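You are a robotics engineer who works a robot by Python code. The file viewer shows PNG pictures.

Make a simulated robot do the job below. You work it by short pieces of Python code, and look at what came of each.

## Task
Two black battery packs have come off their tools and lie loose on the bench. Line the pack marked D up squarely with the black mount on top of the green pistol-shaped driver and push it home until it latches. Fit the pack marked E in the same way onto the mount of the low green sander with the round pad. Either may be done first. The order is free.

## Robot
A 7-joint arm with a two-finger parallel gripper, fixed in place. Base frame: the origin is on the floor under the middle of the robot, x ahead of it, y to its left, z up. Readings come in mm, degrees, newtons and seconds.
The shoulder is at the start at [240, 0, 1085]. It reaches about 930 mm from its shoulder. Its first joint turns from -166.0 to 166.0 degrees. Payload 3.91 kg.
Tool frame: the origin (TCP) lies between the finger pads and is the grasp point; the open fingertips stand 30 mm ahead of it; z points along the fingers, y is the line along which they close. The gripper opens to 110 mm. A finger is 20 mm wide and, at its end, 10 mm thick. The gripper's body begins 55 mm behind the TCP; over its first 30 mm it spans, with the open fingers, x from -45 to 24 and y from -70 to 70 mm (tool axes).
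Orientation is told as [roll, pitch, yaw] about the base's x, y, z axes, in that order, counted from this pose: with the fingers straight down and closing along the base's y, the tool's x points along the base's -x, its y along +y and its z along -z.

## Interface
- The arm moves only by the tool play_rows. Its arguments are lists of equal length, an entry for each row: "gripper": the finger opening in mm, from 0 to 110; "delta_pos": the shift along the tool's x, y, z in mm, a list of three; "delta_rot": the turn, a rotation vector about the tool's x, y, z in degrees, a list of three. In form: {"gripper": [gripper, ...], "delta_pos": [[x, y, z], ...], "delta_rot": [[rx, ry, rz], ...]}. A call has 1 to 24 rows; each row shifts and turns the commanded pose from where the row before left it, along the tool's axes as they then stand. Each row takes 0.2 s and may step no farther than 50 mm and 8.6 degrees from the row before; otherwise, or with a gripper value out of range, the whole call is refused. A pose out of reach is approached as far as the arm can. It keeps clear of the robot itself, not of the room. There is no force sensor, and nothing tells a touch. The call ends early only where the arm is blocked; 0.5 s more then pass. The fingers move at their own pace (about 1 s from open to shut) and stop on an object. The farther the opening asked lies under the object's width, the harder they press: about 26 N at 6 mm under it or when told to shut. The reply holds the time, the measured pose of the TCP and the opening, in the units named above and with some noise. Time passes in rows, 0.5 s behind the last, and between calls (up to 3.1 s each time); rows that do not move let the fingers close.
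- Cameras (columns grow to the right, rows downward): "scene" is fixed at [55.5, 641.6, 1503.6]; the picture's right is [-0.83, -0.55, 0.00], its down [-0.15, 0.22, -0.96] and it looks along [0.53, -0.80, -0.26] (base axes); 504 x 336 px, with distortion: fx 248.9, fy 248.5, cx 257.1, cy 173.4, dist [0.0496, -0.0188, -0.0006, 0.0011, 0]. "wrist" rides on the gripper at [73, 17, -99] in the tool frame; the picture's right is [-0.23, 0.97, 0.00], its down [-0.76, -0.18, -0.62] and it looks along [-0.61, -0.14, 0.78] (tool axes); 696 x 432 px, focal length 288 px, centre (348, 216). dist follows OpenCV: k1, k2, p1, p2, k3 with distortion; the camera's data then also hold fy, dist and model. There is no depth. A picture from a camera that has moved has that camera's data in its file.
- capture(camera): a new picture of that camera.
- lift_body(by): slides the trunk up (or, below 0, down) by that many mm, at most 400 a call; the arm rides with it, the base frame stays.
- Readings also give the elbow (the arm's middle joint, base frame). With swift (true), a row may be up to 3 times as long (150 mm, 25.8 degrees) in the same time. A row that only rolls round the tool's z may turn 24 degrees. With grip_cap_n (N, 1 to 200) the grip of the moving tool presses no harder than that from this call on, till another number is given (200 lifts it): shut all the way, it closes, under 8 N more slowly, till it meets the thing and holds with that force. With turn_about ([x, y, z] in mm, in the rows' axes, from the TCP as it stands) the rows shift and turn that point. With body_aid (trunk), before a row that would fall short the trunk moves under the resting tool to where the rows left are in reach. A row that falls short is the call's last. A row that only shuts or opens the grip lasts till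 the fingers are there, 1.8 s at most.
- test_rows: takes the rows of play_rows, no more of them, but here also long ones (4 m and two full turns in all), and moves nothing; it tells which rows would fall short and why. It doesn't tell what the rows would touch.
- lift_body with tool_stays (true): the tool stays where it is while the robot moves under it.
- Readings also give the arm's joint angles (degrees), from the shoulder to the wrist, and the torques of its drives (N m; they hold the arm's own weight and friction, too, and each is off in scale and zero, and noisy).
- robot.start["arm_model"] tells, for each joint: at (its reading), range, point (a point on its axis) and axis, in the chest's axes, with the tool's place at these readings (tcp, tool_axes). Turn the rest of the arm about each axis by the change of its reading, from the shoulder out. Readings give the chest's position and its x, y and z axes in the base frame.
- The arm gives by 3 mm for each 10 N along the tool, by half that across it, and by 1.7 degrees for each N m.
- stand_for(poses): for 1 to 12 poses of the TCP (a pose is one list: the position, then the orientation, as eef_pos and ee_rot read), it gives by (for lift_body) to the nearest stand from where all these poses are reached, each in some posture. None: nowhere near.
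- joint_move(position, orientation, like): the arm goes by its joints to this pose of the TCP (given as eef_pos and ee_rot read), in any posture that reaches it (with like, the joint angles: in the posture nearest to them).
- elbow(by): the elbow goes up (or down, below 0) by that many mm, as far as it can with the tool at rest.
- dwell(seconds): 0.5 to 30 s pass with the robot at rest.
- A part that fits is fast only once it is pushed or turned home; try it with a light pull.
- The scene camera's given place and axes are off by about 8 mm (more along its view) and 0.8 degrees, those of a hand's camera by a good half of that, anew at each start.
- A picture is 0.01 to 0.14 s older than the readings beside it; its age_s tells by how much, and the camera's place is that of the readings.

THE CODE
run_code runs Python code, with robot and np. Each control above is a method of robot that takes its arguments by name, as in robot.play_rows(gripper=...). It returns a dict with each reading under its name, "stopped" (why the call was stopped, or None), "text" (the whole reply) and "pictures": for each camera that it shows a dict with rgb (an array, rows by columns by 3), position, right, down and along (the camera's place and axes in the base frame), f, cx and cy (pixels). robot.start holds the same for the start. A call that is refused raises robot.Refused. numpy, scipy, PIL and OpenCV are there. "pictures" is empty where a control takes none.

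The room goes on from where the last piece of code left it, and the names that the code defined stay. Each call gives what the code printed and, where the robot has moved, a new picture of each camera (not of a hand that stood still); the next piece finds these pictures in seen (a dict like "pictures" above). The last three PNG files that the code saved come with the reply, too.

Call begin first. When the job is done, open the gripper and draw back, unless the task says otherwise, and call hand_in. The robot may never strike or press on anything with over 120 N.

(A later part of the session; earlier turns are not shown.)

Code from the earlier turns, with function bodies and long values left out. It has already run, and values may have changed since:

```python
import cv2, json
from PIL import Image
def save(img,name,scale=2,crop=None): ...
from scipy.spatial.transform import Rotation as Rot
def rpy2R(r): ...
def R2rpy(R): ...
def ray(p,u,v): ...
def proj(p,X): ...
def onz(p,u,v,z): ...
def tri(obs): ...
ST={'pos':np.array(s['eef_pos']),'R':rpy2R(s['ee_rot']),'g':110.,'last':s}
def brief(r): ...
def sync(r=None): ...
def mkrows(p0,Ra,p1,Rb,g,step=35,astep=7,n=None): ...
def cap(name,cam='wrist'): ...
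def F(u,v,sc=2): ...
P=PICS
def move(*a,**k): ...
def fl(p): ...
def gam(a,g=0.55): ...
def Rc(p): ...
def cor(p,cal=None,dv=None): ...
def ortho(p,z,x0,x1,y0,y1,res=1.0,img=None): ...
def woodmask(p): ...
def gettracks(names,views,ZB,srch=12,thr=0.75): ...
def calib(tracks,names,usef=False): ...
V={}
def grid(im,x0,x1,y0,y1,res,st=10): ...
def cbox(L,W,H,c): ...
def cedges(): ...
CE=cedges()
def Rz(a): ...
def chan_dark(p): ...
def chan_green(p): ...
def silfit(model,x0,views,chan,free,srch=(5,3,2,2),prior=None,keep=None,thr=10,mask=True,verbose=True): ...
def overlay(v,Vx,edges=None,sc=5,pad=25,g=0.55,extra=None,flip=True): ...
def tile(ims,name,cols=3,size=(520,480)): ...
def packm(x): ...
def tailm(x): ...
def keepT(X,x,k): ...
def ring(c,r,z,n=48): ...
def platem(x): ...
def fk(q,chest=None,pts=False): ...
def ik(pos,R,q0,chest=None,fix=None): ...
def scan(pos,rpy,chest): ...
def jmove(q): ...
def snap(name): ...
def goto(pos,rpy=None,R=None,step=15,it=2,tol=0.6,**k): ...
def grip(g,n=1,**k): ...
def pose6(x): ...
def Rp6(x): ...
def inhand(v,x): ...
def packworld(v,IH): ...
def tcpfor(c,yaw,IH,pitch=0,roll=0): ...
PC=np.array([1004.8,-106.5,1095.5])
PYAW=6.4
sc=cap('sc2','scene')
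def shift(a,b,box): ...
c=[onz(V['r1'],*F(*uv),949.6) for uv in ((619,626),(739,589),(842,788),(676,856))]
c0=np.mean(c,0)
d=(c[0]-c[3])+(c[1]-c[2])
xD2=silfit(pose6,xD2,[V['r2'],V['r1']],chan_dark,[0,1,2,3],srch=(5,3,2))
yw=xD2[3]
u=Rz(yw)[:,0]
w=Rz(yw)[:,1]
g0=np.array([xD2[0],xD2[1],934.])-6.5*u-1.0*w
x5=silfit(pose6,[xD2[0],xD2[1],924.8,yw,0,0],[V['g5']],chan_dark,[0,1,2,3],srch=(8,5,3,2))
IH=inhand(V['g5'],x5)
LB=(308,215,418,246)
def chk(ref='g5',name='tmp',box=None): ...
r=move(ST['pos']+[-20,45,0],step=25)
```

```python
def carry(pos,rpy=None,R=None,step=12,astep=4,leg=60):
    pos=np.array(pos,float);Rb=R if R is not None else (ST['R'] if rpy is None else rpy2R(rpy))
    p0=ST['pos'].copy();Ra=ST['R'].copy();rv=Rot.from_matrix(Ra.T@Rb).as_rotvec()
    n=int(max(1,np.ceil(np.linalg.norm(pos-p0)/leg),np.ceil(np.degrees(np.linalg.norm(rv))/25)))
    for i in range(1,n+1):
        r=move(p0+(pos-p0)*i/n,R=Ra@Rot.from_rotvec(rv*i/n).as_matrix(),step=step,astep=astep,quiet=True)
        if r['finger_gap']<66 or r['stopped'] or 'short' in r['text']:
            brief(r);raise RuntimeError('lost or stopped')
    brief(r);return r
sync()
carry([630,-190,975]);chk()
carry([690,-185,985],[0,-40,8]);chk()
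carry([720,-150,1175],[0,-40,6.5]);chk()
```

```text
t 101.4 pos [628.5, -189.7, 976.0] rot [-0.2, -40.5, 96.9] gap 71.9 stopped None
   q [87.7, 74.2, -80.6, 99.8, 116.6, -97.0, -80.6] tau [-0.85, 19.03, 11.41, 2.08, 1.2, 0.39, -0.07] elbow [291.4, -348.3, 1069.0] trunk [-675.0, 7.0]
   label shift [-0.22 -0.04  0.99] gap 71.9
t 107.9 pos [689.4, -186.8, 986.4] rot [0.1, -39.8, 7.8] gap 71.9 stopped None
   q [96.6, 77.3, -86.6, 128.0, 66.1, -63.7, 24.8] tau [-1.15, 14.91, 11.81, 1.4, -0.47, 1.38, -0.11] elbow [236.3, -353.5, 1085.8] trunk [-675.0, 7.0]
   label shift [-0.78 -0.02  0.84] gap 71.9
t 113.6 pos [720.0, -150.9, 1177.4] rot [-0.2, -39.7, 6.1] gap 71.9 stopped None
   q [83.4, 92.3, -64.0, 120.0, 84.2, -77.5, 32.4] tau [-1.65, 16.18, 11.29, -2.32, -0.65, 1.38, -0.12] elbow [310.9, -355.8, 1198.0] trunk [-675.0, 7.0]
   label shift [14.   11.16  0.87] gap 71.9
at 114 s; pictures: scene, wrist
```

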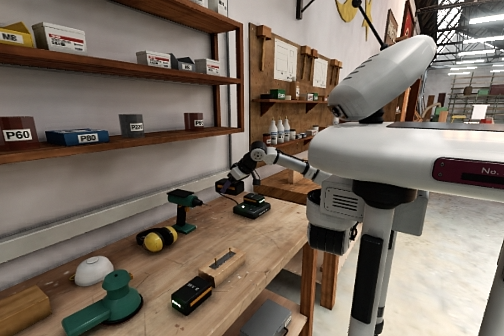

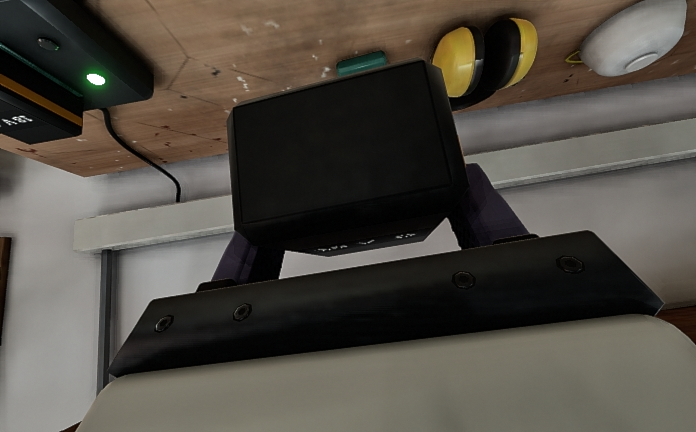

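```python
def fitheld(name,free=range(6)):
    v=V[name];x0=packworld(v,IH);x=silfit(pose6,x0,[v],chan_dark,free,srch=(3,2,2),verbose=False,prior=lambda z:(z-x0)*0.15)
    print('held pack',x,'diff',x-x0);return x
V['h2']=V['tmp'];x=fitheld('h2');fitheld('g5')
p_,R_=tcpfor(PC+[0,0,24.8+20],PYAW,IH);print(p_,R2rpy(R_))
carry([900,-120,1170],R=R_)
carry(p_+[0,0,8],R=R_)
r=goto(p_,R=R_,step=8,it=1)
snap('h3');x=fitheld('h3')
im=overlay(V['h3'],pose6(x),CE,sc=3,pad=70,g=0.45,extra=[(platem(np.r_[PC,PYAW,110,72,6,0.8]),CE)]);Image.fromarray(im).save('a.png')
sc=cap('sc2','scene');save(gam(sc['rgb'],0.7),'b.png',9,(150,140,250,240))
```

```text
held pack [ 728.42 -148.48 1167.83    5.52    0.36   -0.09] diff [-0.14 -0.19  0.15  0.05 -0.44 -0.08]
held pack [ 616.3  -170.54  925.49   96.52    0.37    0.08] diff [-0.04 -0.19 -0.01  0.15  0.37  0.08]
[ 996.15 -109.27 1149.89] [ -0.2  -40.5    7.03]
t 118.6 pos [900.5, -121.3, 1171.4] rot [-0.2, -40.2, 6.7] gap 71.9 stopped None
   q [57.0, 93.5, -69.8, 87.6, 76.0, -73.7, 24.5] tau [-1.02, 22.24, 12.5, -0.01, -0.51, 1.51, -0.07] elbow [462.6, -283.9, 1200.3] trunk [-675.0, 7.0]
t 121.7 pos [995.3, -110.8, 1159.8] rot [-0.3, -40.2, 6.7] gap 71.9 stopped None
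   q [41.3, 93.6, -70.3, 62.2, 74.1, -70.1, 13.9] tau [-0.84, 26.34, 10.71, 1.51, -0.33, 1.55, -0.03] elbow [533.3, -211.5, 1204.5] trunk [-675.0, 7.0]
t 123.4 pos [996.6, -110.3, 1149.9] rot [0.2, -40.6, 6.9] gap 71.9 stopped None
   q [41.4, 92.6, -70.2, 62.3, 73.8, -69.2, 13.4] tau [-1.29, 27.1, 10.8, 1.33, -0.34, 1.56, -0.04] elbow [527.8, -214.5, 1195.8] trunk [-682.0, 0.0]
held pack [1005.17 -107.94 1140.62    7.49   -0.34   -0.1 ] diff [-0.08 -0.48  0.28  0.96 -0.24 -0.4 ]
at 123 s; pictures: scene, wrist, a.png, b.png
```

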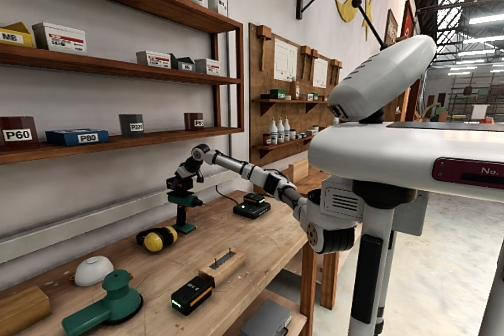

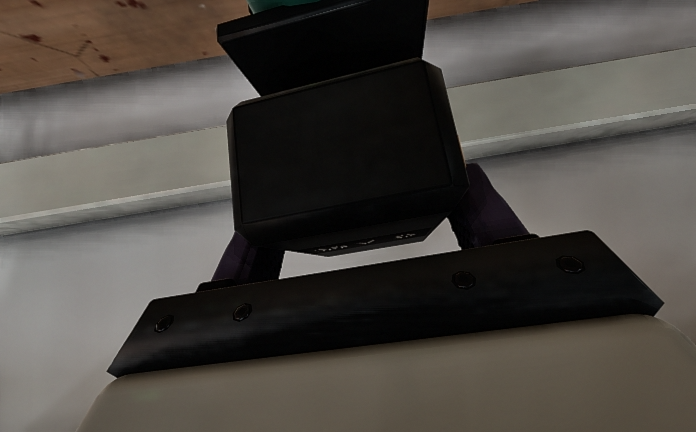

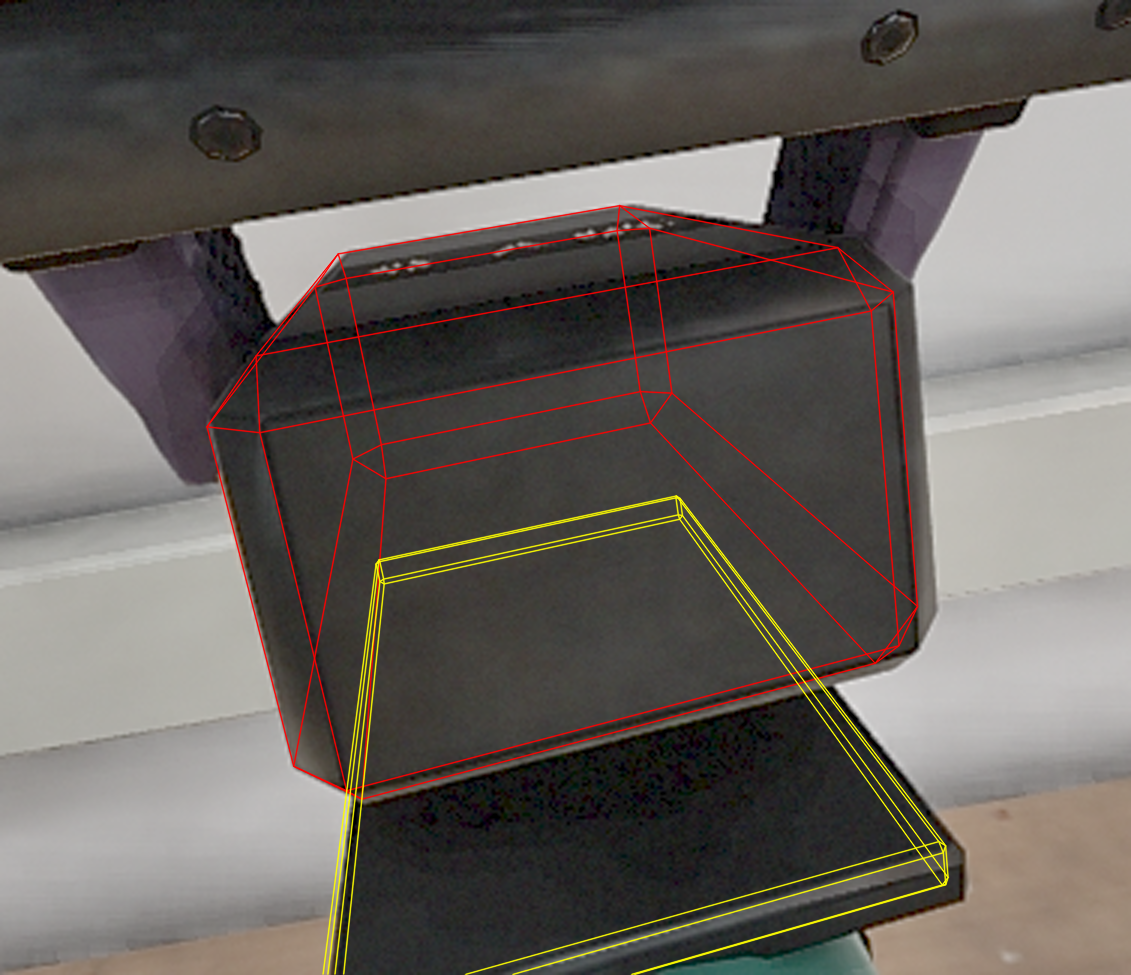

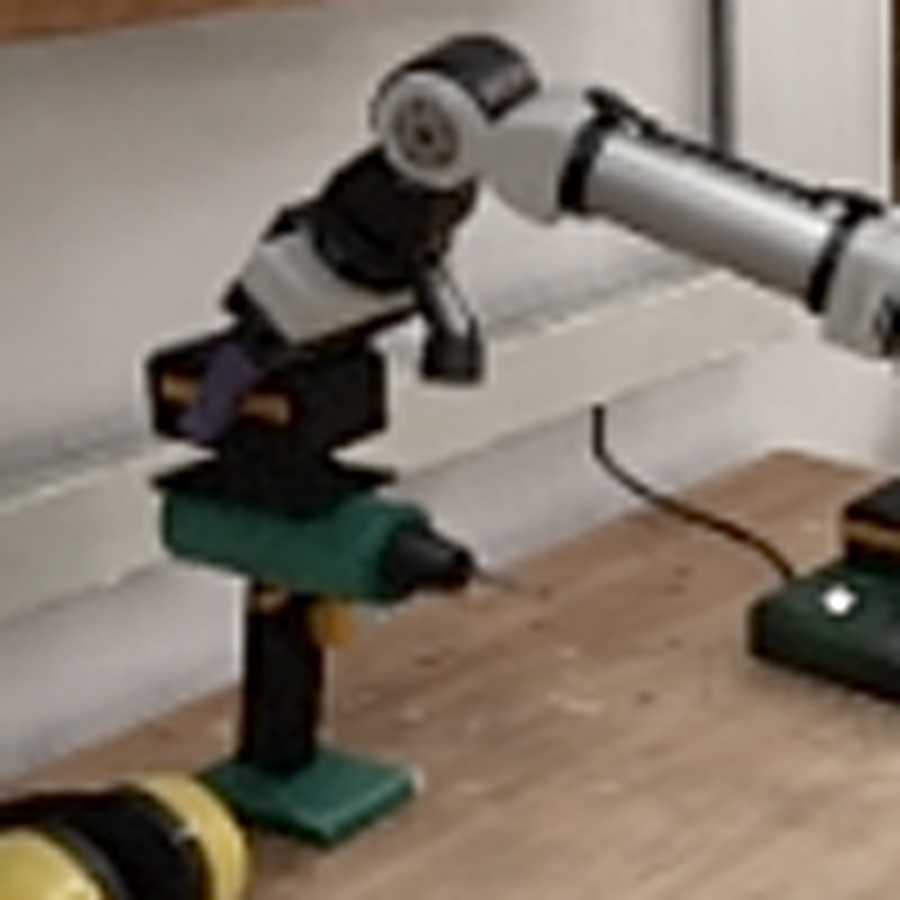

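```python
v=V['h3']
x0=packworld(v,IH);x0[:3]-=3.3*Rz(6.4)[:,0];x0[1]-=0.5
def keepTop(X,x,k): return True
xh=silfit(pose6,x0,[v],chan_dark,range(6),srch=(5,3,2,2),prior=lambda z:(z-x0)*0.1,thr=20)
v5_=V['g5'];x50=x5.copy();x50[:3]-=3.3*Rz(96.4)[:,0]
x5b=silfit(pose6,x50,[v5_],chan_dark,range(4),srch=(5,3,2,2),thr=15)
print(inhand(v,xh)[0],inhand(v5_,x5b)[0])
IH=inhand(v,xh)
def keepNear(X,x,k): return (X-x[:3])@Rz(x[3])[:,0]<-15
xp0=np.r_[PC,PYAW,110,72,6,0.8]
xp=silfit(platem,xp0+[-0.5,-1.5,-0.5,0,0,0,0,0],[v],chan_dark,[0,1,2],srch=(8,5,3,2),keep=keepNear,thr=15)
im=overlay(v,pose6(xh),CE,sc=3,pad=70,g=0.45,extra=[(platem(xp),CE)]);Image.fromarray(im).save('a.png')
```

```text
n 246 med 0.23 x [1003.07 -109.9  1141.42    6.27    0.49    0.54]
n 257 med 0.37 x [ 616.36 -170.37  925.53   96.35    0.      0.  ]
[ 0.61 -0.41 10.65] [-0.55  1.72 13.06]
n 78 med 0.11 x [1001.79 -107.88 1096.19    6.4   110.     72.      6.      0.8 ]
at 123 s; pictures: a.png
```

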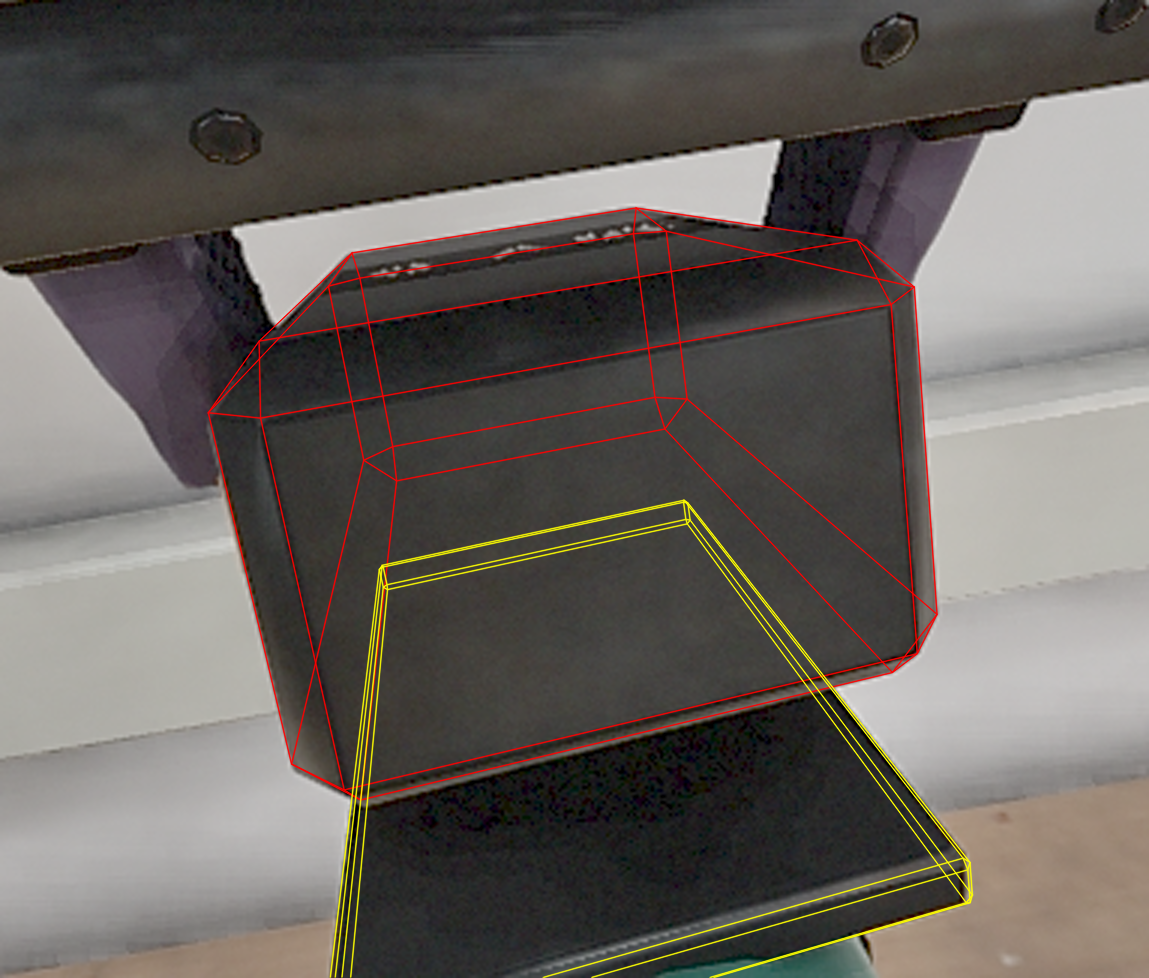

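```python
sync()
def rel(d,n=2,drot=None,hold=1,g=None,show=True):
    # shift by d in base axes, in n rows, from the commanded pose
    Rb=ST['R'] if drot is None else Rot.from_rotvec(np.radians(drot)).as_matrix()@ST['R']
    g=ST['g'] if g is None else g
    G,Pp,Q=mkrows(ST['pos'],ST['R'],ST['pos']+np.array(d,float),Rb,g,n=n)
    for i in range(hold): G.append(float(g));Pp.append([0,0,0]);Q.append([0,0,0])
    r=robot.play_rows(gripper=G,delta_pos=Pp,delta_rot=Q);ST['last']=r;ST['g']=g;ST['pos']=ST['pos']+np.array(d,float);ST['R']=Rb
    if show: print('cmd',ST['pos'],'meas',r['eef_pos'],r['ee_rot'],'gap',r['finger_gap'],'tau',r['joint torques'],r['stopped'] or '')
    return r
r=rel([-1.3,2.0,-15],n=4)
def lookD(name,show=True):
    global xp
    v=snap(name);x0=packworld(v,IH)
    xh=silfit(pose6,x0,[v],chan_dark,range(6),srch=(3,2,2),prior=lambda z:(z-x0)*0.3,thr=20,verbose=False)
    xp=silfit(platem,xp,[v],chan_dark,[0,1,2],srch=(5,3,2),keep=lambda X,x,k:(X-x[:3])@Rz(x[3])[:,0]<-44,thr=15,verbose=False)
    print('pack',xh,'(by hand',x0,') plate',xp[:4],'offset',xh[:3]-[0,0,24.8]-xp[:3])
    return overlay(v,pose6(xh),CE,sc=3,pad=70,g=0.45,extra=[(platem(xp),CE)])
Image.fromarray(lookD('h4')).save('a.png')
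```

```text
cmd [ 995.3 -108.3 1134.9] meas [995.7, -109.0, 1135.8] [0.1, -40.6, 6.9] gap 71.9 tau [-1.33, 26.57, 11.12, 1.54, -0.23, 1.59, -0.15] 
pack [ 997.97 -108.16 1127.94    9.39    2.33    0.71] (by hand [1002.17 -108.62 1127.32    6.21    0.49    0.47] ) plate [1001.85 -106.12 1096.13    6.4 ] offset [-3.88 -2.04  7.02]
at 125 s; pictures: scene, wrist, a.png
```

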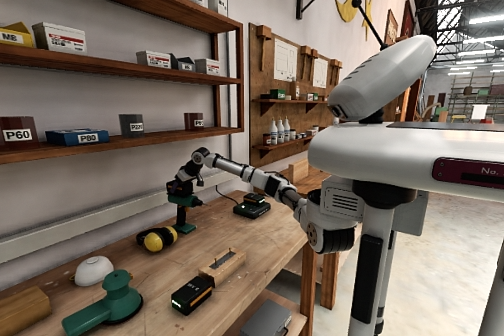

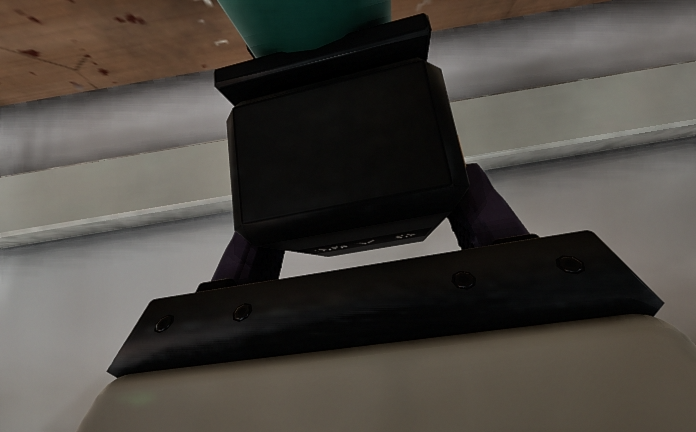

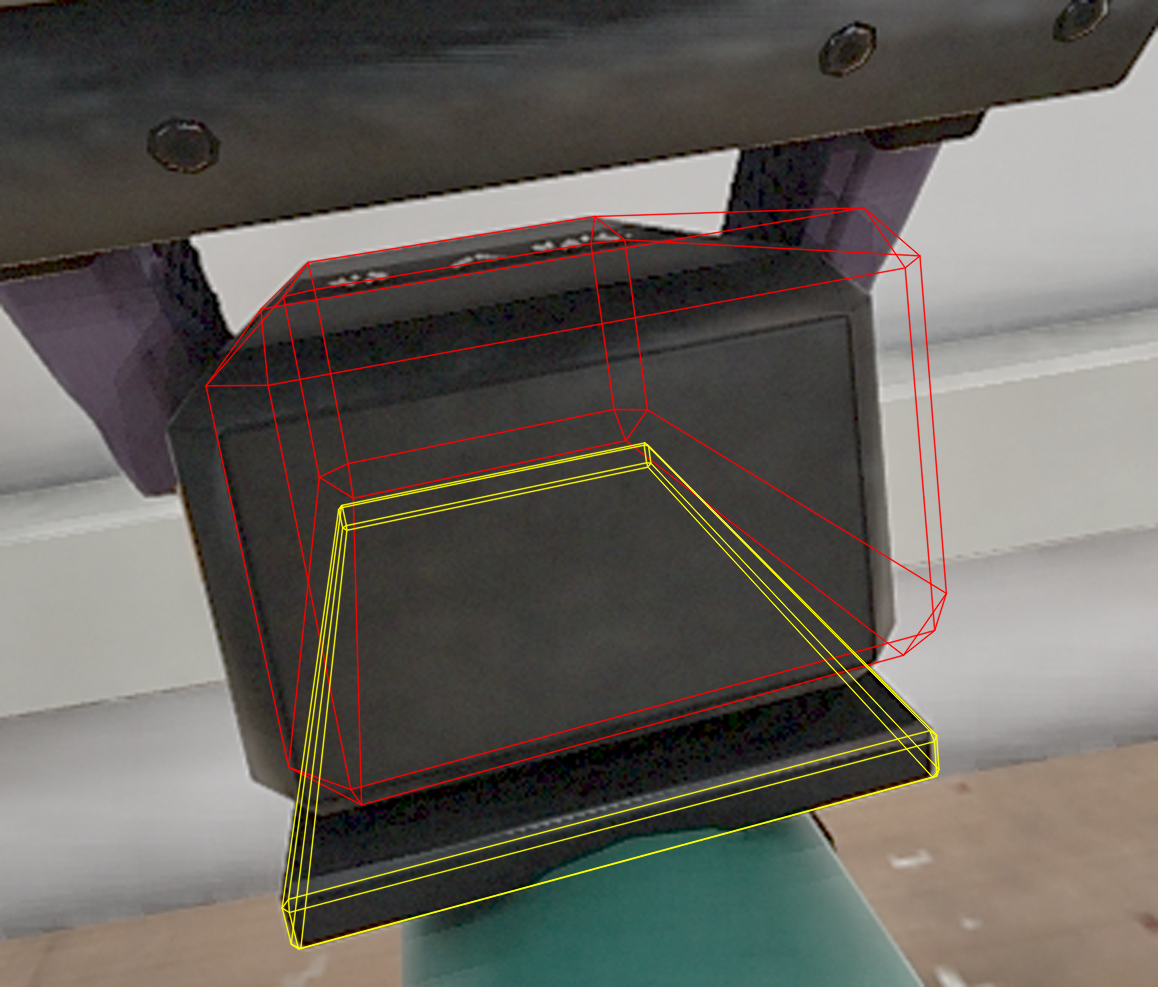

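```python
for n in ['g3','g5','h3','h4','p3','r2']:
    p=P[n];print(n,p['R'].T@(p['position']-p['eef']),p['R'].T@p['along'],p['age_s'])
rr=robot.capture(camera='wrist');print(rr.keys());print(rr['text'])
```

```text
g3 [ 72.54  17.73 -96.53] [-0.61 -0.14  0.78] 0.028
g5 [ 71.94  18.1  -96.49] [-0.61 -0.14  0.78] 0.047
h3 [ 72.59  16.15 -99.3 ] [-0.6  -0.14  0.78] 0.032
h4 [ 74.09  19.5  -98.77] [-0.6  -0.14  0.78] 0.037
p3 [ 73.07  18.89 -99.42] [-0.61 -0.14  0.78] 0.034
r2 [ 73.18  18.   -96.99] [-0.61 -0.14  0.78] 0.025
dict_keys(['stopped', 'text', 'taken', 'pictures'])
taken
at 125 s; pictures: none, as the robot has not moved
```

```python
def inhand(v,x): return Rc(v).T@(x[:3]-v['position']),Rc(v).T@Rp6(x)
def packworld(v,IH):
    e=Rot.from_matrix(Rc(v)@IH[1]).as_euler('xyz',degrees=True);return np.r_[v['position']+Rc(v)@IH[0],e[::-1]]
IH=inhand(V['h3'],xh);print(IH[0],inhand(V['g5'],x5b)[0],inhand(V['h2'],fitheld.__globals__['silfit'](pose6,packworld(V['h2'],IH),[V['h2']],chan_dark,range(6),srch=(3,2,2)))[0])
print(packworld(V['g5'],IH))
Image.fromarray(lookD('h4')).save('a.png')
```

```text
n 259 med 0.19 x [ 725.82 -149.42 1169.12    5.85    1.75    0.15]
[  4.15 -11.84 137.04] [  4.43 -11.67 136.98] [  4.63 -11.4  136.8 ]
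[ 616.61 -170.36  925.31   96.05    0.39    0.32]
pack [1000.78 -104.84 1125.91    6.8     0.18    0.25] (by hand [1001.01 -105.18 1126.06    6.26    0.42    0.59] ) plate [1001.73 -106.05 1096.23    6.4 ] offset [-0.95  1.21  4.88]
at 125 s; pictures: a.png
```

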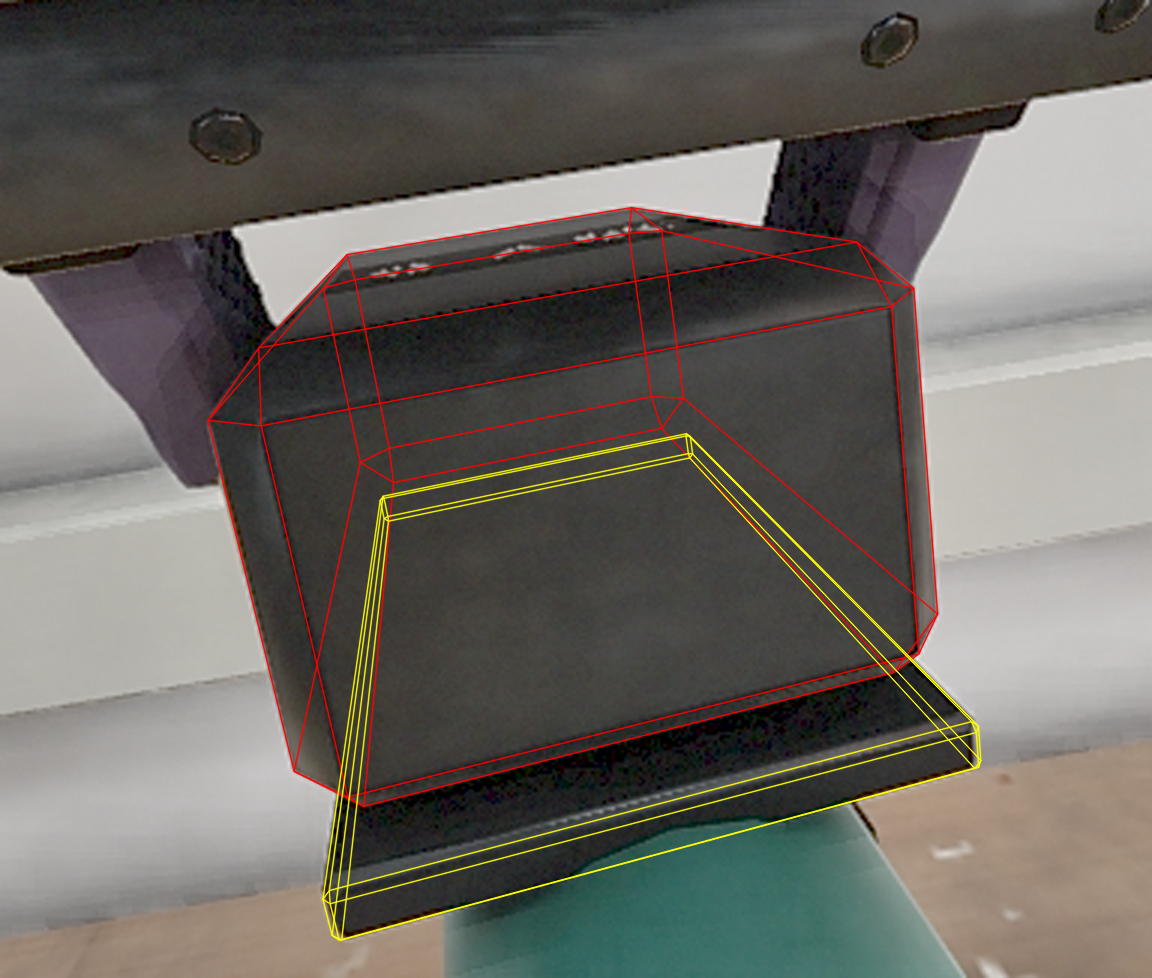

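```python
def force(r,ref):
    q=r['joint angles'];p_,R_,J,A=fk(q,r['chest position'],True)
    Jv=np.array([np.cross(A[i],(p_-J[i])/1000) for i in range(7)])
    dt=np.array(r['joint torques'])-np.array(ref)
    W=np.diag(1/np.array([.5,.6,.4,.3,.12,.1,.06]))
    return -np.linalg.lstsq(W@Jv,W@dt,rcond=None)[0]
ref=np.array(ST['last']['joint torques'])
ims=[]
for k,d in enumerate(([0.9,-1.2,-2],[0,0,-2],[0,0,-2],[0.5,0,-2])):
    r=rel(d,n=1);print('  F',force(r,ref));ims.append(lookD('k%d'%k))
tile(ims,'a.png',2,(700,600))
```

```text
cmd [ 996.2 -109.5 1132.9] meas [996.7, -109.3, 1133.1] [0.1, -40.6, 6.9] gap 71.9 tau [-1.33, 26.43, 11.1, 1.58, -0.29, 1.59, -0.11] 
  F [-0.16  0.07  0.1 ]
pack [1001.49 -107.6  1124.17    6.85    0.01    0.15] (by hand [1001.71 -107.96 1124.33    6.29    0.27    0.5 ] ) plate [1001.89 -107.4  1095.48    6.4 ] offset [-0.4  -0.19  3.88]
cmd [ 996.2 -109.5 1130.9] meas [996.4, -109.7, 1132.4] [0.1, -40.6, 7.0] gap 71.9 tau [-1.25, 26.24, 10.88, 1.38, -0.25, 1.48, -0.11] 
  F [0.1  0.21 0.58]
pack [1003.18 -107.21 1122.5     6.73    0.05    0.2 ] (by hand [1003.39 -107.54 1122.66    6.21    0.3     0.52] ) plate [1003.84 -106.7  1095.29    6.4 ] offset [-0.66 -0.5   2.41]
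cmd [ 996.2 -109.5 1128.9] meas [996.4, -109.8, 1131.9] [0.0, -40.5, 7.0] gap 71.9 tau [-0.49, 24.05, 9.61, 0.99, -0.2, 0.83, -0.1] 
  F [1.55 0.9  3.66]
pack [1002.12 -106.38 1122.46    6.87   -0.03    0.23] (by hand [1002.34 -106.72 1122.62    6.33    0.22    0.58] ) plate [1003.04 -106.58 1095.35    6.4 ] offset [-0.92  0.2   2.31]
cmd [ 996.7 -109.5 1126.9] meas [996.2, -110.2, 1131.9] [0.0, -40.5, 7.1] gap 71.9 tau [-1.0, 21.5, 7.56, 1.48, 0.0, 0.48, -0.03] 
  F [ 0.97 -0.17  7.74]
pack [1001.9  -106.65 1122.44    6.9    -0.03    0.21] (by hand [1002.13 -107.   1122.61    6.34    0.22    0.57] ) plate [1002.82 -106.4  1095.55    6.4 ] offset [-0.92 -0.25  2.08]
at 127 s; pictures: scene, wrist, a.png
```

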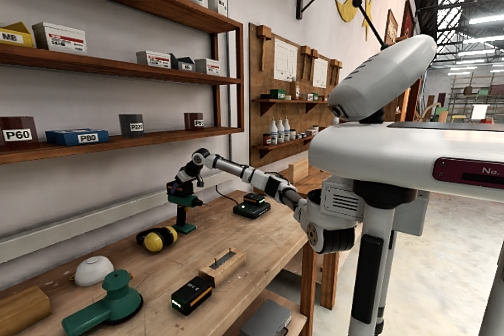

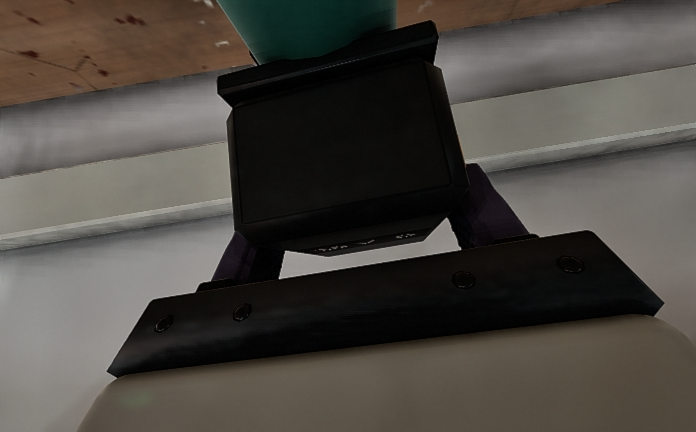

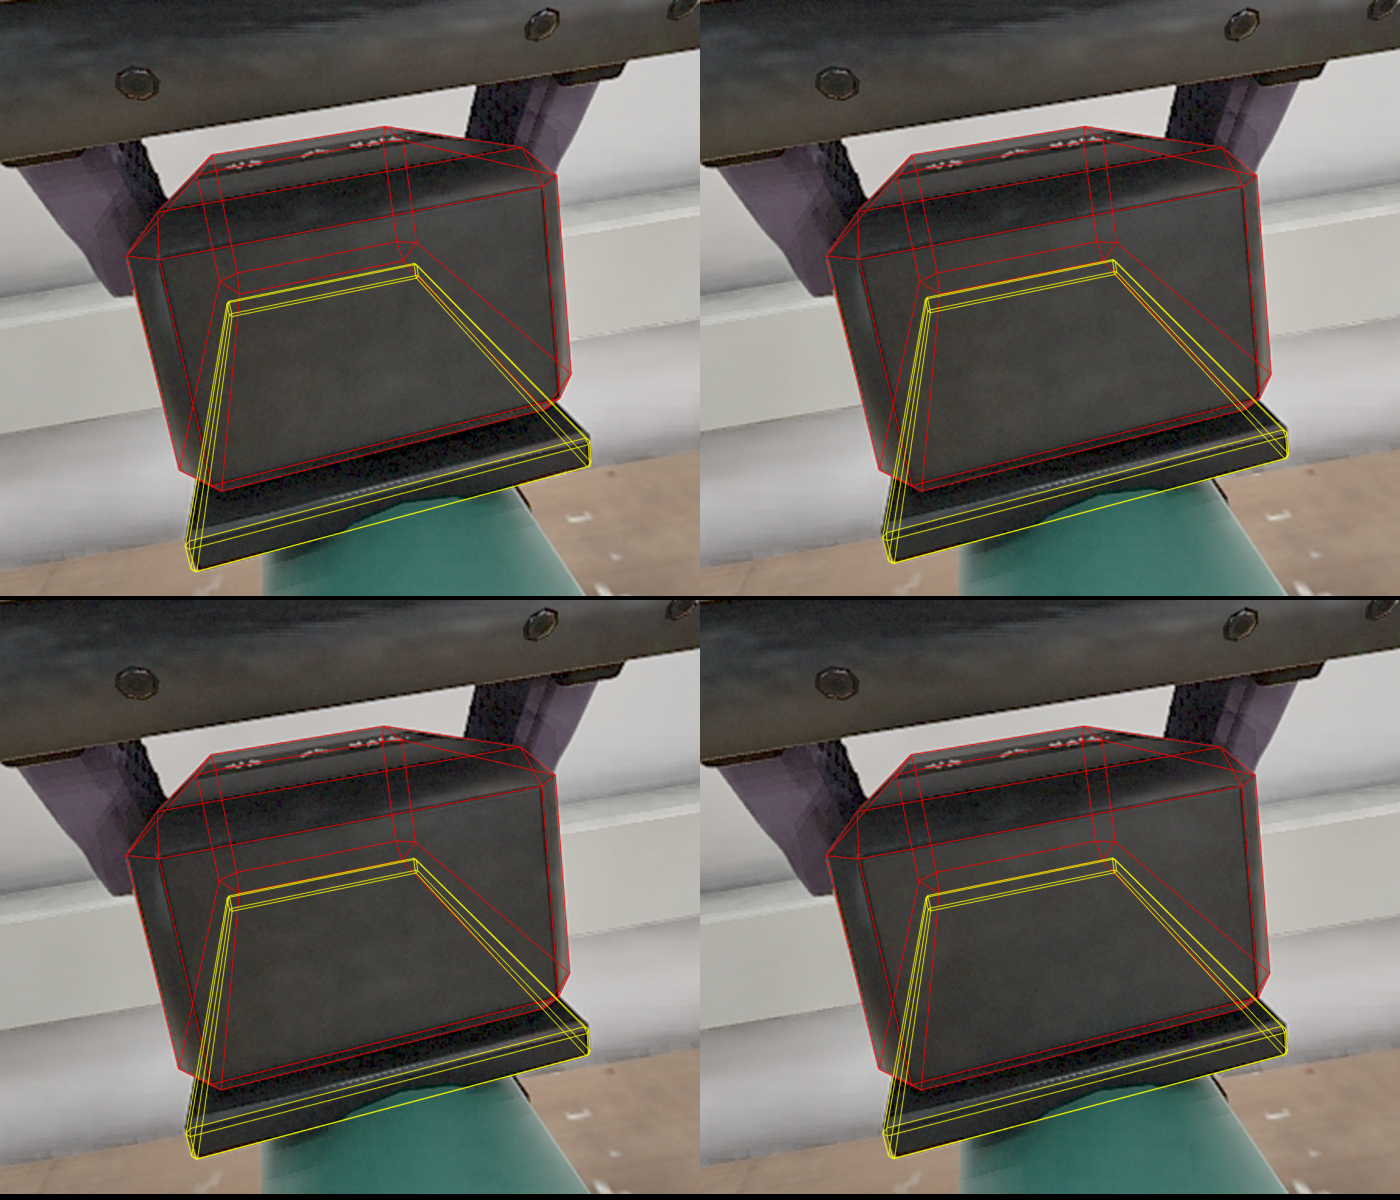

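```python
ims=[]
for k in range(6):
    r=rel([0.5,0.05,-2],n=1);Fz=force(r,ref);print('  F',Fz);ims.append(lookD('k%d'%(k+4)))
    if Fz[2]>24 or r['eef_pos'][2]<1130.3: break
tile(ims[-2:],'a.png',2,(700,600))
```

```text
cmd [ 997.2  -109.45 1124.9 ] meas [996.2, -110.2, 1131.9] [0.0, -40.5, 7.1] gap 71.9 tau [-0.52, 19.85, 6.46, 0.5, -0.06, -0.08, -0.11] 
  F [ 1.56  0.96 10.6 ]
pack [1001.9  -106.75 1122.43    6.89   -0.03    0.24] (by hand [1002.13 -107.1  1122.6     6.34    0.22    0.58] ) plate [1003.09 -106.6  1095.31    6.4 ] offset [-1.19 -0.15  2.32]
cmd [ 997.7 -109.4 1122.9] meas [996.2, -110.2, 1131.9] [0.0, -40.5, 7.1] gap 71.9 tau [-0.71, 17.96, 5.08, 0.66, -0.07, -0.03, -0.06] 
  F [-0.89  0.42 13.44]
pack [1001.9  -106.64 1122.42    6.91   -0.03    0.21] (by hand [1002.13 -107.   1122.59    6.34    0.23    0.58] ) plate [1002.76 -106.4  1095.59    6.4 ] offset [-0.86 -0.24  2.03]
cmd [ 998.2  -109.35 1120.9 ] meas [996.2, -110.2, 1131.9] [0.0, -40.5, 7.0] gap 71.9 tau [-1.55, 15.22, 3.58, -0.1, 0.11, -0.73, -0.13] 
  F [-0.37  0.31 17.88]
pack [1001.91 -106.64 1122.43    6.9    -0.04    0.2 ] (by hand [1002.14 -107.   1122.61    6.34    0.22    0.58] ) plate [1002.77 -106.41 1095.6     6.4 ] offset [-0.87 -0.24  2.04]
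cmd [ 998.7 -109.3 1118.9] meas [996.2, -110.2, 1131.9] [0.0, -40.5, 7.0] gap 71.9 tau [-1.66, 13.98, 2.33, 0.32, 0.26, -0.77, -0.05] 
  F [-1.28 -0.49 19.98]
pack [1001.9  -106.66 1122.44    6.88   -0.03    0.22] (by hand [1002.14 -107.   1122.61    6.34    0.22    0.58] ) plate [1002.75 -106.41 1095.62    6.4 ] offset [-0.85 -0.25  2.02]
cmd [ 999.2  -109.25 1116.9 ] meas [996.2, -110.2, 1131.9] [0.0, -40.5, 7.0] gap 71.9 tau [-2.49, 12.45, 1.14, 0.48, 0.35, -0.83, 0.0] 
  F [-2.77 -1.38 22.58]
pack [1001.92 -106.67 1122.48    6.91   -0.02    0.2 ] (by hand [1002.15 -107.02 1122.64    6.33    0.21    0.58] ) plate [1002.74 -106.44 1095.67    6.4 ] offset [-0.82 -0.22  2.01]
cmd [ 999.7 -109.2 1114.9] meas [996.2, -110.2, 1131.8] [0.0, -40.7, 6.9] gap 71.9 tau [-1.54, 10.3, -0.08, -0.26, 0.21, -1.05, -0.07] 
  F [-4.26 -0.38 25.59]
pack [1001.93 -106.69 1122.48    6.92   -0.05    0.21] (by hand [1002.18 -107.06 1122.65    6.31    0.16    0.59] ) plate [1002.87 -106.44 1095.59    6.4 ] offset [-0.94 -0.26  2.09]
at 130 s; pictures: scene, wrist, a.png
```

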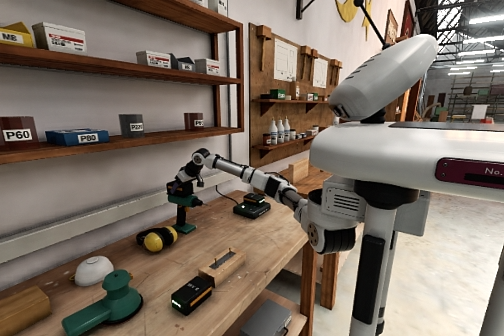

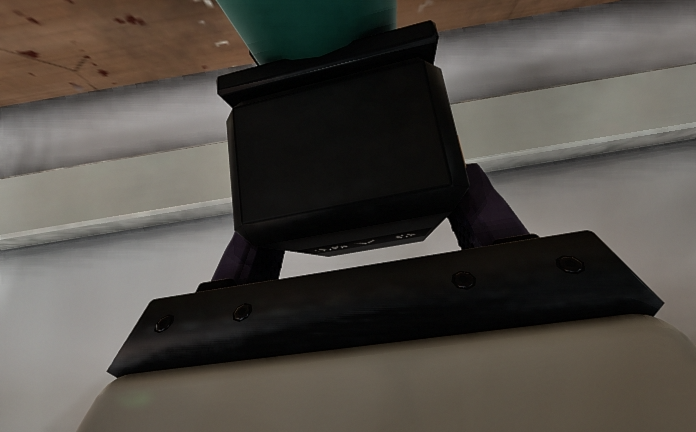

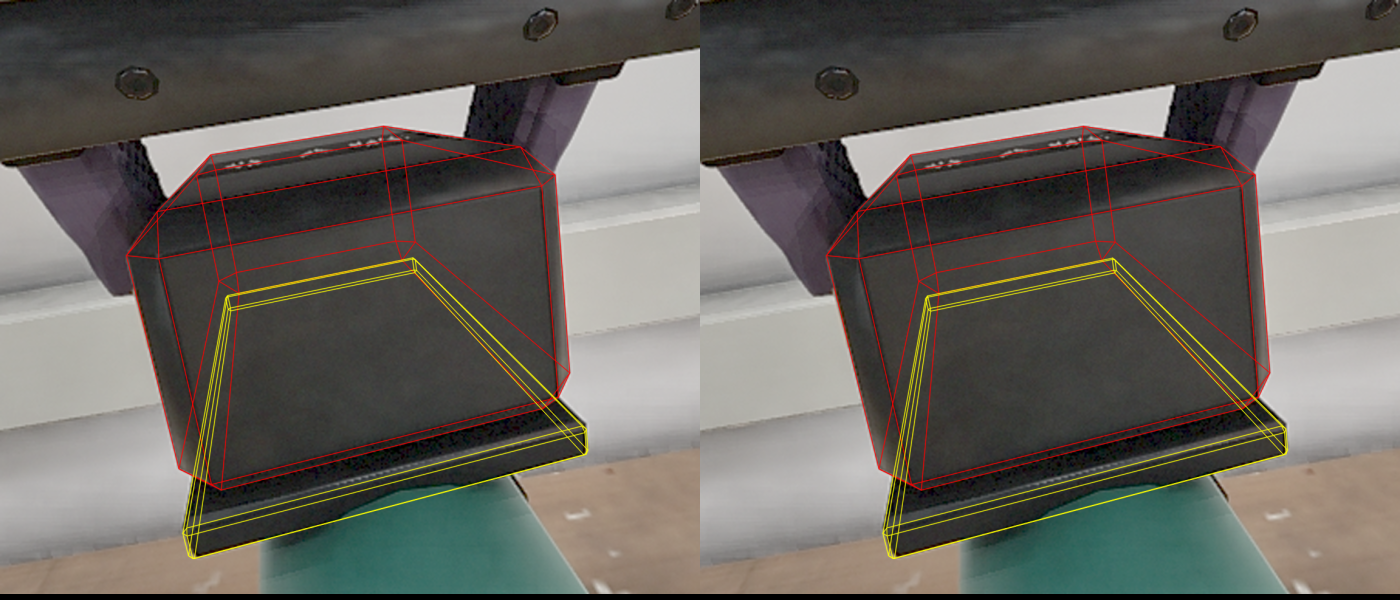

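```python
r=rel([-3.3,-0.3,16],n=4);print('  F',force(r,ref));lookD('u0')
ims=[]
for k in range(3):
    r=rel([0,0,2],n=1);Fz=force(r,ref);print('  F',Fz);ims.append(lookD('u%d'%(k+1)))
tile(ims[-2:],'a.png',2,(700,600))
```

```text
cmd [ 996.4 -109.5 1130.9] meas [996.4, -110.2, 1131.9] [0.0, -40.7, 6.9] gap 71.9 tau [-1.52, 26.82, 11.26, 1.09, -0.4, 1.72, -0.1] 
  F [-1.24  0.44 -0.09]
pack [1002.12 -106.68 1122.46    6.88   -0.01    0.22] (by hand [1002.36 -107.03 1122.61    6.28    0.17    0.59] ) plate [1002.95 -106.41 1095.66    6.4 ] offset [-0.83 -0.27  2.  ]
cmd [ 996.4 -109.5 1132.9] meas [997.7, -109.3, 1132.7] [0.0, -40.4, 6.8] gap 71.9 tau [-1.44, 30.22, 13.0, 1.43, -0.64, 2.33, -0.05] 
  F [-1.43  0.73 -4.82]
pack [1002.53 -106.85 1123.8     6.85    0.16    0.19] (by hand [1002.76 -107.21 1123.95    6.25    0.34    0.56] ) plate [1003.25 -106.61 1097.16    6.4 ] offset [-0.72 -0.24  1.84]
cmd [ 996.4 -109.5 1134.9] meas [997.8, -109.7, 1132.0] [0.0, -40.4, 6.8] gap 71.9 tau [-1.72, 33.69, 15.66, 2.26, -0.44, 2.7, -0.12] 
  F [  1.54   0.02 -10.62]
pack [1002.43 -106.73 1123.2     6.75    0.29    0.15] (by hand [1002.67 -107.09 1123.36    6.15    0.48    0.51] ) plate [1002.47 -106.74 1097.27    6.4 ] offset [-0.04  0.01  1.13]
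cmd [ 996.4 -109.5 1136.9] meas [998.0, -109.3, 1135.5] [0.0, -40.4, 6.9] gap 71.9 tau [-1.23, 33.01, 15.16, 2.74, -0.6, 2.87, -0.03] 
  F [  0.16  -0.01 -10.05]
pack [1002.83 -106.1  1127.52    6.86    0.11    0.13] (by hand [1003.1  -106.48 1127.68    6.24    0.29    0.51] ) plate [1001.59 -106.24 1099.21    6.4 ] offset [1.24 0.14 3.51]
at 132 s; pictures: scene, wrist, a.png
```

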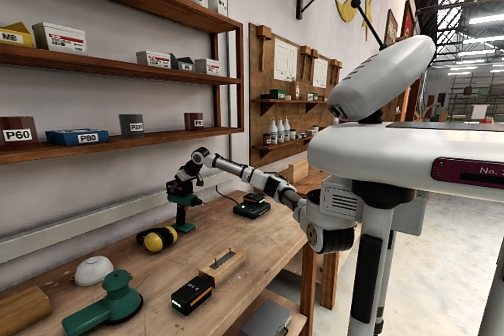

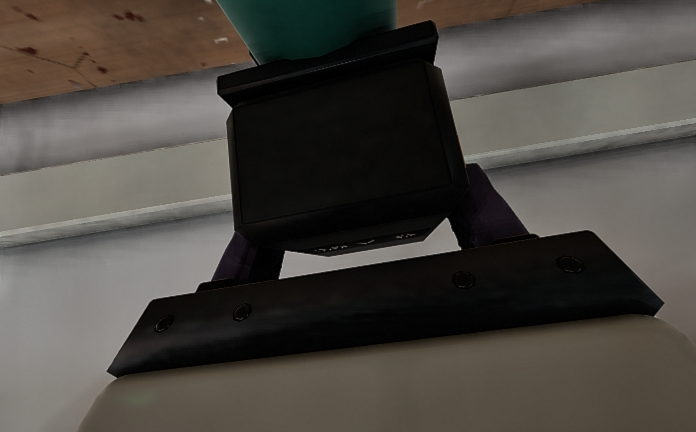

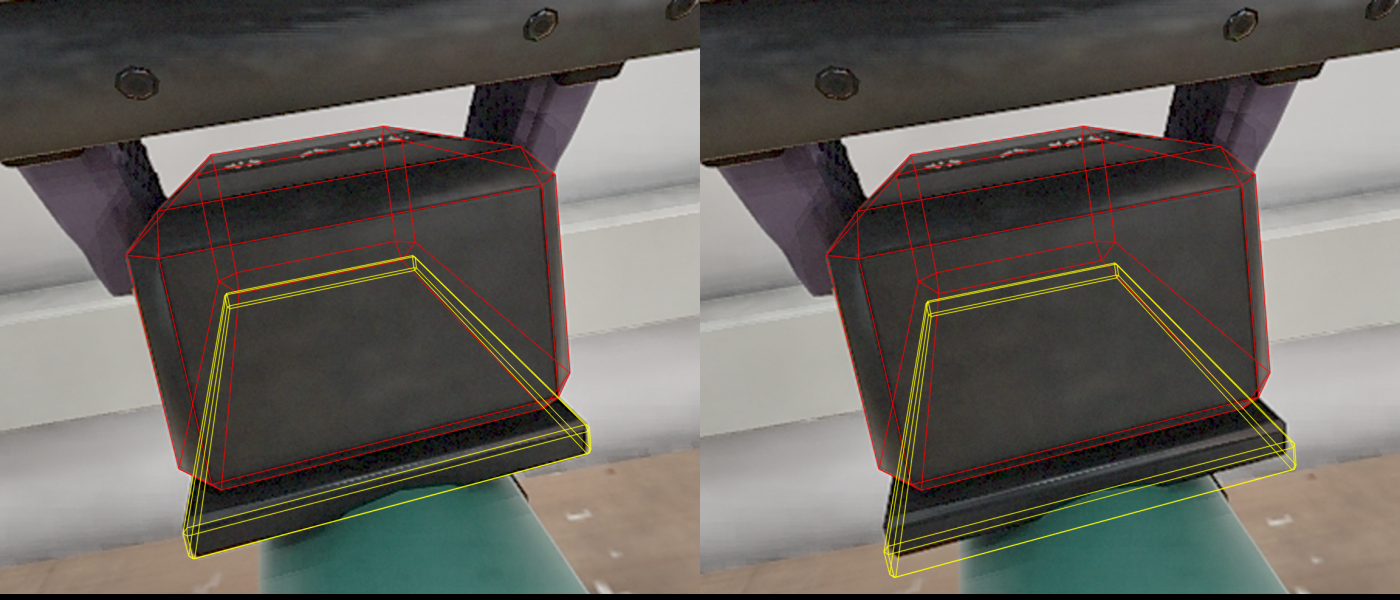

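```python
r=rel([-0.5,0,-5],n=4);print('  F',force(r,ref))
r=rel([0,0,-3.5],n=3);print('  F',force(r,ref))
r=grip(85,2);r=grip(110,1)
snap('o1')
sync()
tz=ST['R'][:,2]
r=move(ST['pos']-tz*60,step=10)
snap('o2')
r=move([880,-122,1185],step=20)
snap('o3')
tile([gam(fl(P[n]),0.5) for n in('o1','o2','o3')],'a.png',2,(696,432))
```

```text
cmd [ 995.9 -109.5 1131.9] meas [996.7, -108.7, 1132.2] [0.1, -40.7, 6.9] gap 71.9 tau [-0.54, 31.56, 14.33, 1.88, -0.64, 2.51, -0.05] 
  F [ 0.26  0.91 -7.83]
cmd [ 995.9 -109.5 1128.4] meas [996.6, -109.6, 1132.8] [0.1, -41.0, 7.1] gap 71.9 tau [-0.2, 25.38, 10.24, 0.52, -0.19, 0.6, -0.1] 
  F [3.85 1.71 2.19]
t 136.1 pos [996.3, -109.5, 1129.5] rot [-0.2, -40.7, 7.1] gap 85.1 stopped None
   q [42.2, 91.4, -71.5, 64.1, 73.0, -67.7, 14.5] tau [-0.58, 23.97, 9.16, 1.31, -0.16, 0.77, -0.07] elbow [526.7, -216.2, 1181.3] trunk [-677.0, 5.0]
t 136.8 pos [995.9, -109.8, 1129.9] rot [-0.2, -40.7, 7.1] gap 109.8 stopped None
   q [42.2, 91.4, -71.5, 64.1, 73.0, -67.8, 14.5] tau [-1.32, 24.1, 9.01, 1.15, -0.16, 0.86, -0.09] elbow [526.7, -216.2, 1181.3] trunk [-677.0, 5.0]
t 138.5 pos [956.6, -114.7, 1175.1] rot [-0.2, -40.7, 7.1] gap 109.8 stopped None
   q [47.4, 93.5, -68.2, 72.6, 74.3, -73.1, 17.7] tau [-1.57, 22.69, 9.67, 0.39, -0.12, 0.76, -0.14] elbow [504.5, -241.5, 1197.1] trunk [-677.0, 5.0]
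   err [-0.45 -0.27 -0.29] ang [0. 0. 0.]
t 139.7 pos [880.9, -122.5, 1182.0] rot [-0.2, -40.8, 7.1] gap 109.8 stopped None
   q [59.0, 93.4, -66.8, 90.9, 76.5, -76.2, 24.9] tau [-0.8, 19.74, 10.22, -0.01, -0.21, 0.73, -0.12] elbow [452.6, -290.4, 1195.2] trunk [-677.0, 5.0]
   err [ 0.9 -0.5 -3. ] ang [ 0.01 -0.1   0.  ]
at 140 s; pictures: scene, wrist, a.png
```

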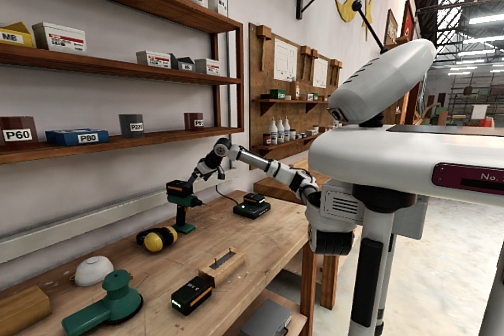

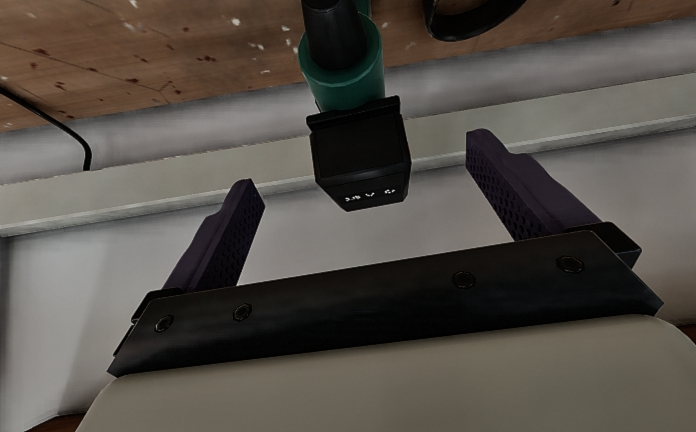

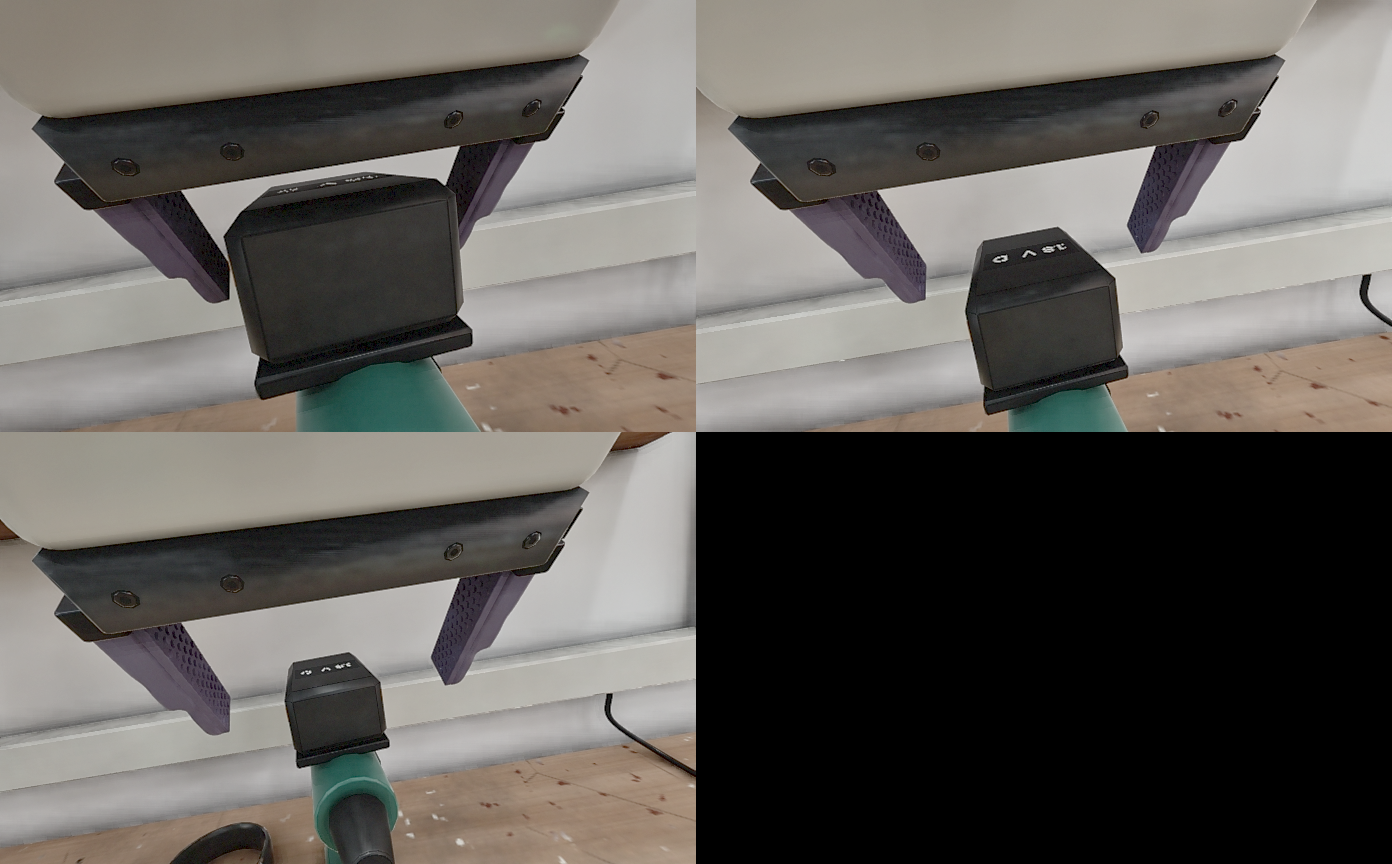

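```python
move([820,30,1160],[0,-40,-35],test=True)
r=move([820,-20,1180],[0,-40,-15],step=25)
r=move([830,40,1150],[0,-40,-35],step=25)
r=move([830,40,1070],[0,-40,-35],step=20)
v=snap('o4');print(v['position'])
xs=silfit(pose6,[1003,-107,1121,6.4,0,0],[V[n] for n in('o2','o3','o4')],chan_dark,range(4),srch=(5,3,2),keep=lambda X,x,k:X[2]>x[2]-15,thr=18)
xq=silfit(platem,np.r_[PC,PYAW,110,72,6,.8],[V[n] for n in('o2','o3','o4')],chan_dark,range(3),srch=(4,3,2),keep=lambda X,x,k:X[2]<x[2]-1,thr=18)
uv=proj(v,[1003,-107,1100])[0];c=(int(695-uv[0]),int(431-uv[1]))
save(gam(fl(v),0.45),'a.png',9,(c[0]-60,c[1]-55,c[0]+70,c[1]+45))
```

```text
every row is in reach
t 141.2 pos [821.2, -22.1, 1180.5] rot [-0.2, -40.3, -15.1] gap 109.8 stopped None
   q [52.7, 99.9, -71.0, 106.7, 67.2, -90.8, 67.4] tau [-1.21, 17.44, 10.04, -1.97, -0.55, 0.46, -0.12] elbow [478.3, -260.1, 1233.4] trunk [-677.0, 5.0]
   err [ 1.2 -2.1  0.5] ang [-0.23 -0.25 -0.23]
t 142.3 pos [830.5, 41.2, 1149.4] rot [-0.2, -40.4, -35.2] gap 109.8 stopped None
   q [37.8, 101.8, -78.7, 100.1, 63.0, -103.0, 91.6] tau [-1.05, 18.78, 10.13, -1.47, -0.62, 0.2, -0.12] elbow [536.8, -188.4, 1242.6] trunk [-677.0, 5.0]
   err [ 0.5  1.2 -0.6] ang [-0.35 -0.24 -0.33]
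t 143.4 pos [831.5, 40.3, 1069.3] rot [-0.2, -40.4, -34.8] gap 109.8 stopped None
   q [38.7, 96.8, -85.5, 103.6, 57.6, -98.8, 96.1] tau [-0.88, 18.33, 10.13, -0.93, -0.7, 0.11, -0.06] elbow [542.4, -196.2, 1204.3] trunk [-677.0, 5.0]
   err [ 1.5  0.3 -0.7] ang [-0.35 -0.24  0.07]
[ 735.73  123.41 1099.15]
n 274 med 0.14 x [1003.6  -106.32 1121.64    6.99    0.      0.  ]
n 100 med 0.31 x [1001.31 -107.71 1097.73    6.4   110.     72.      6.      0.8 ]
at 143 s; pictures: scene, wrist, a.png
```

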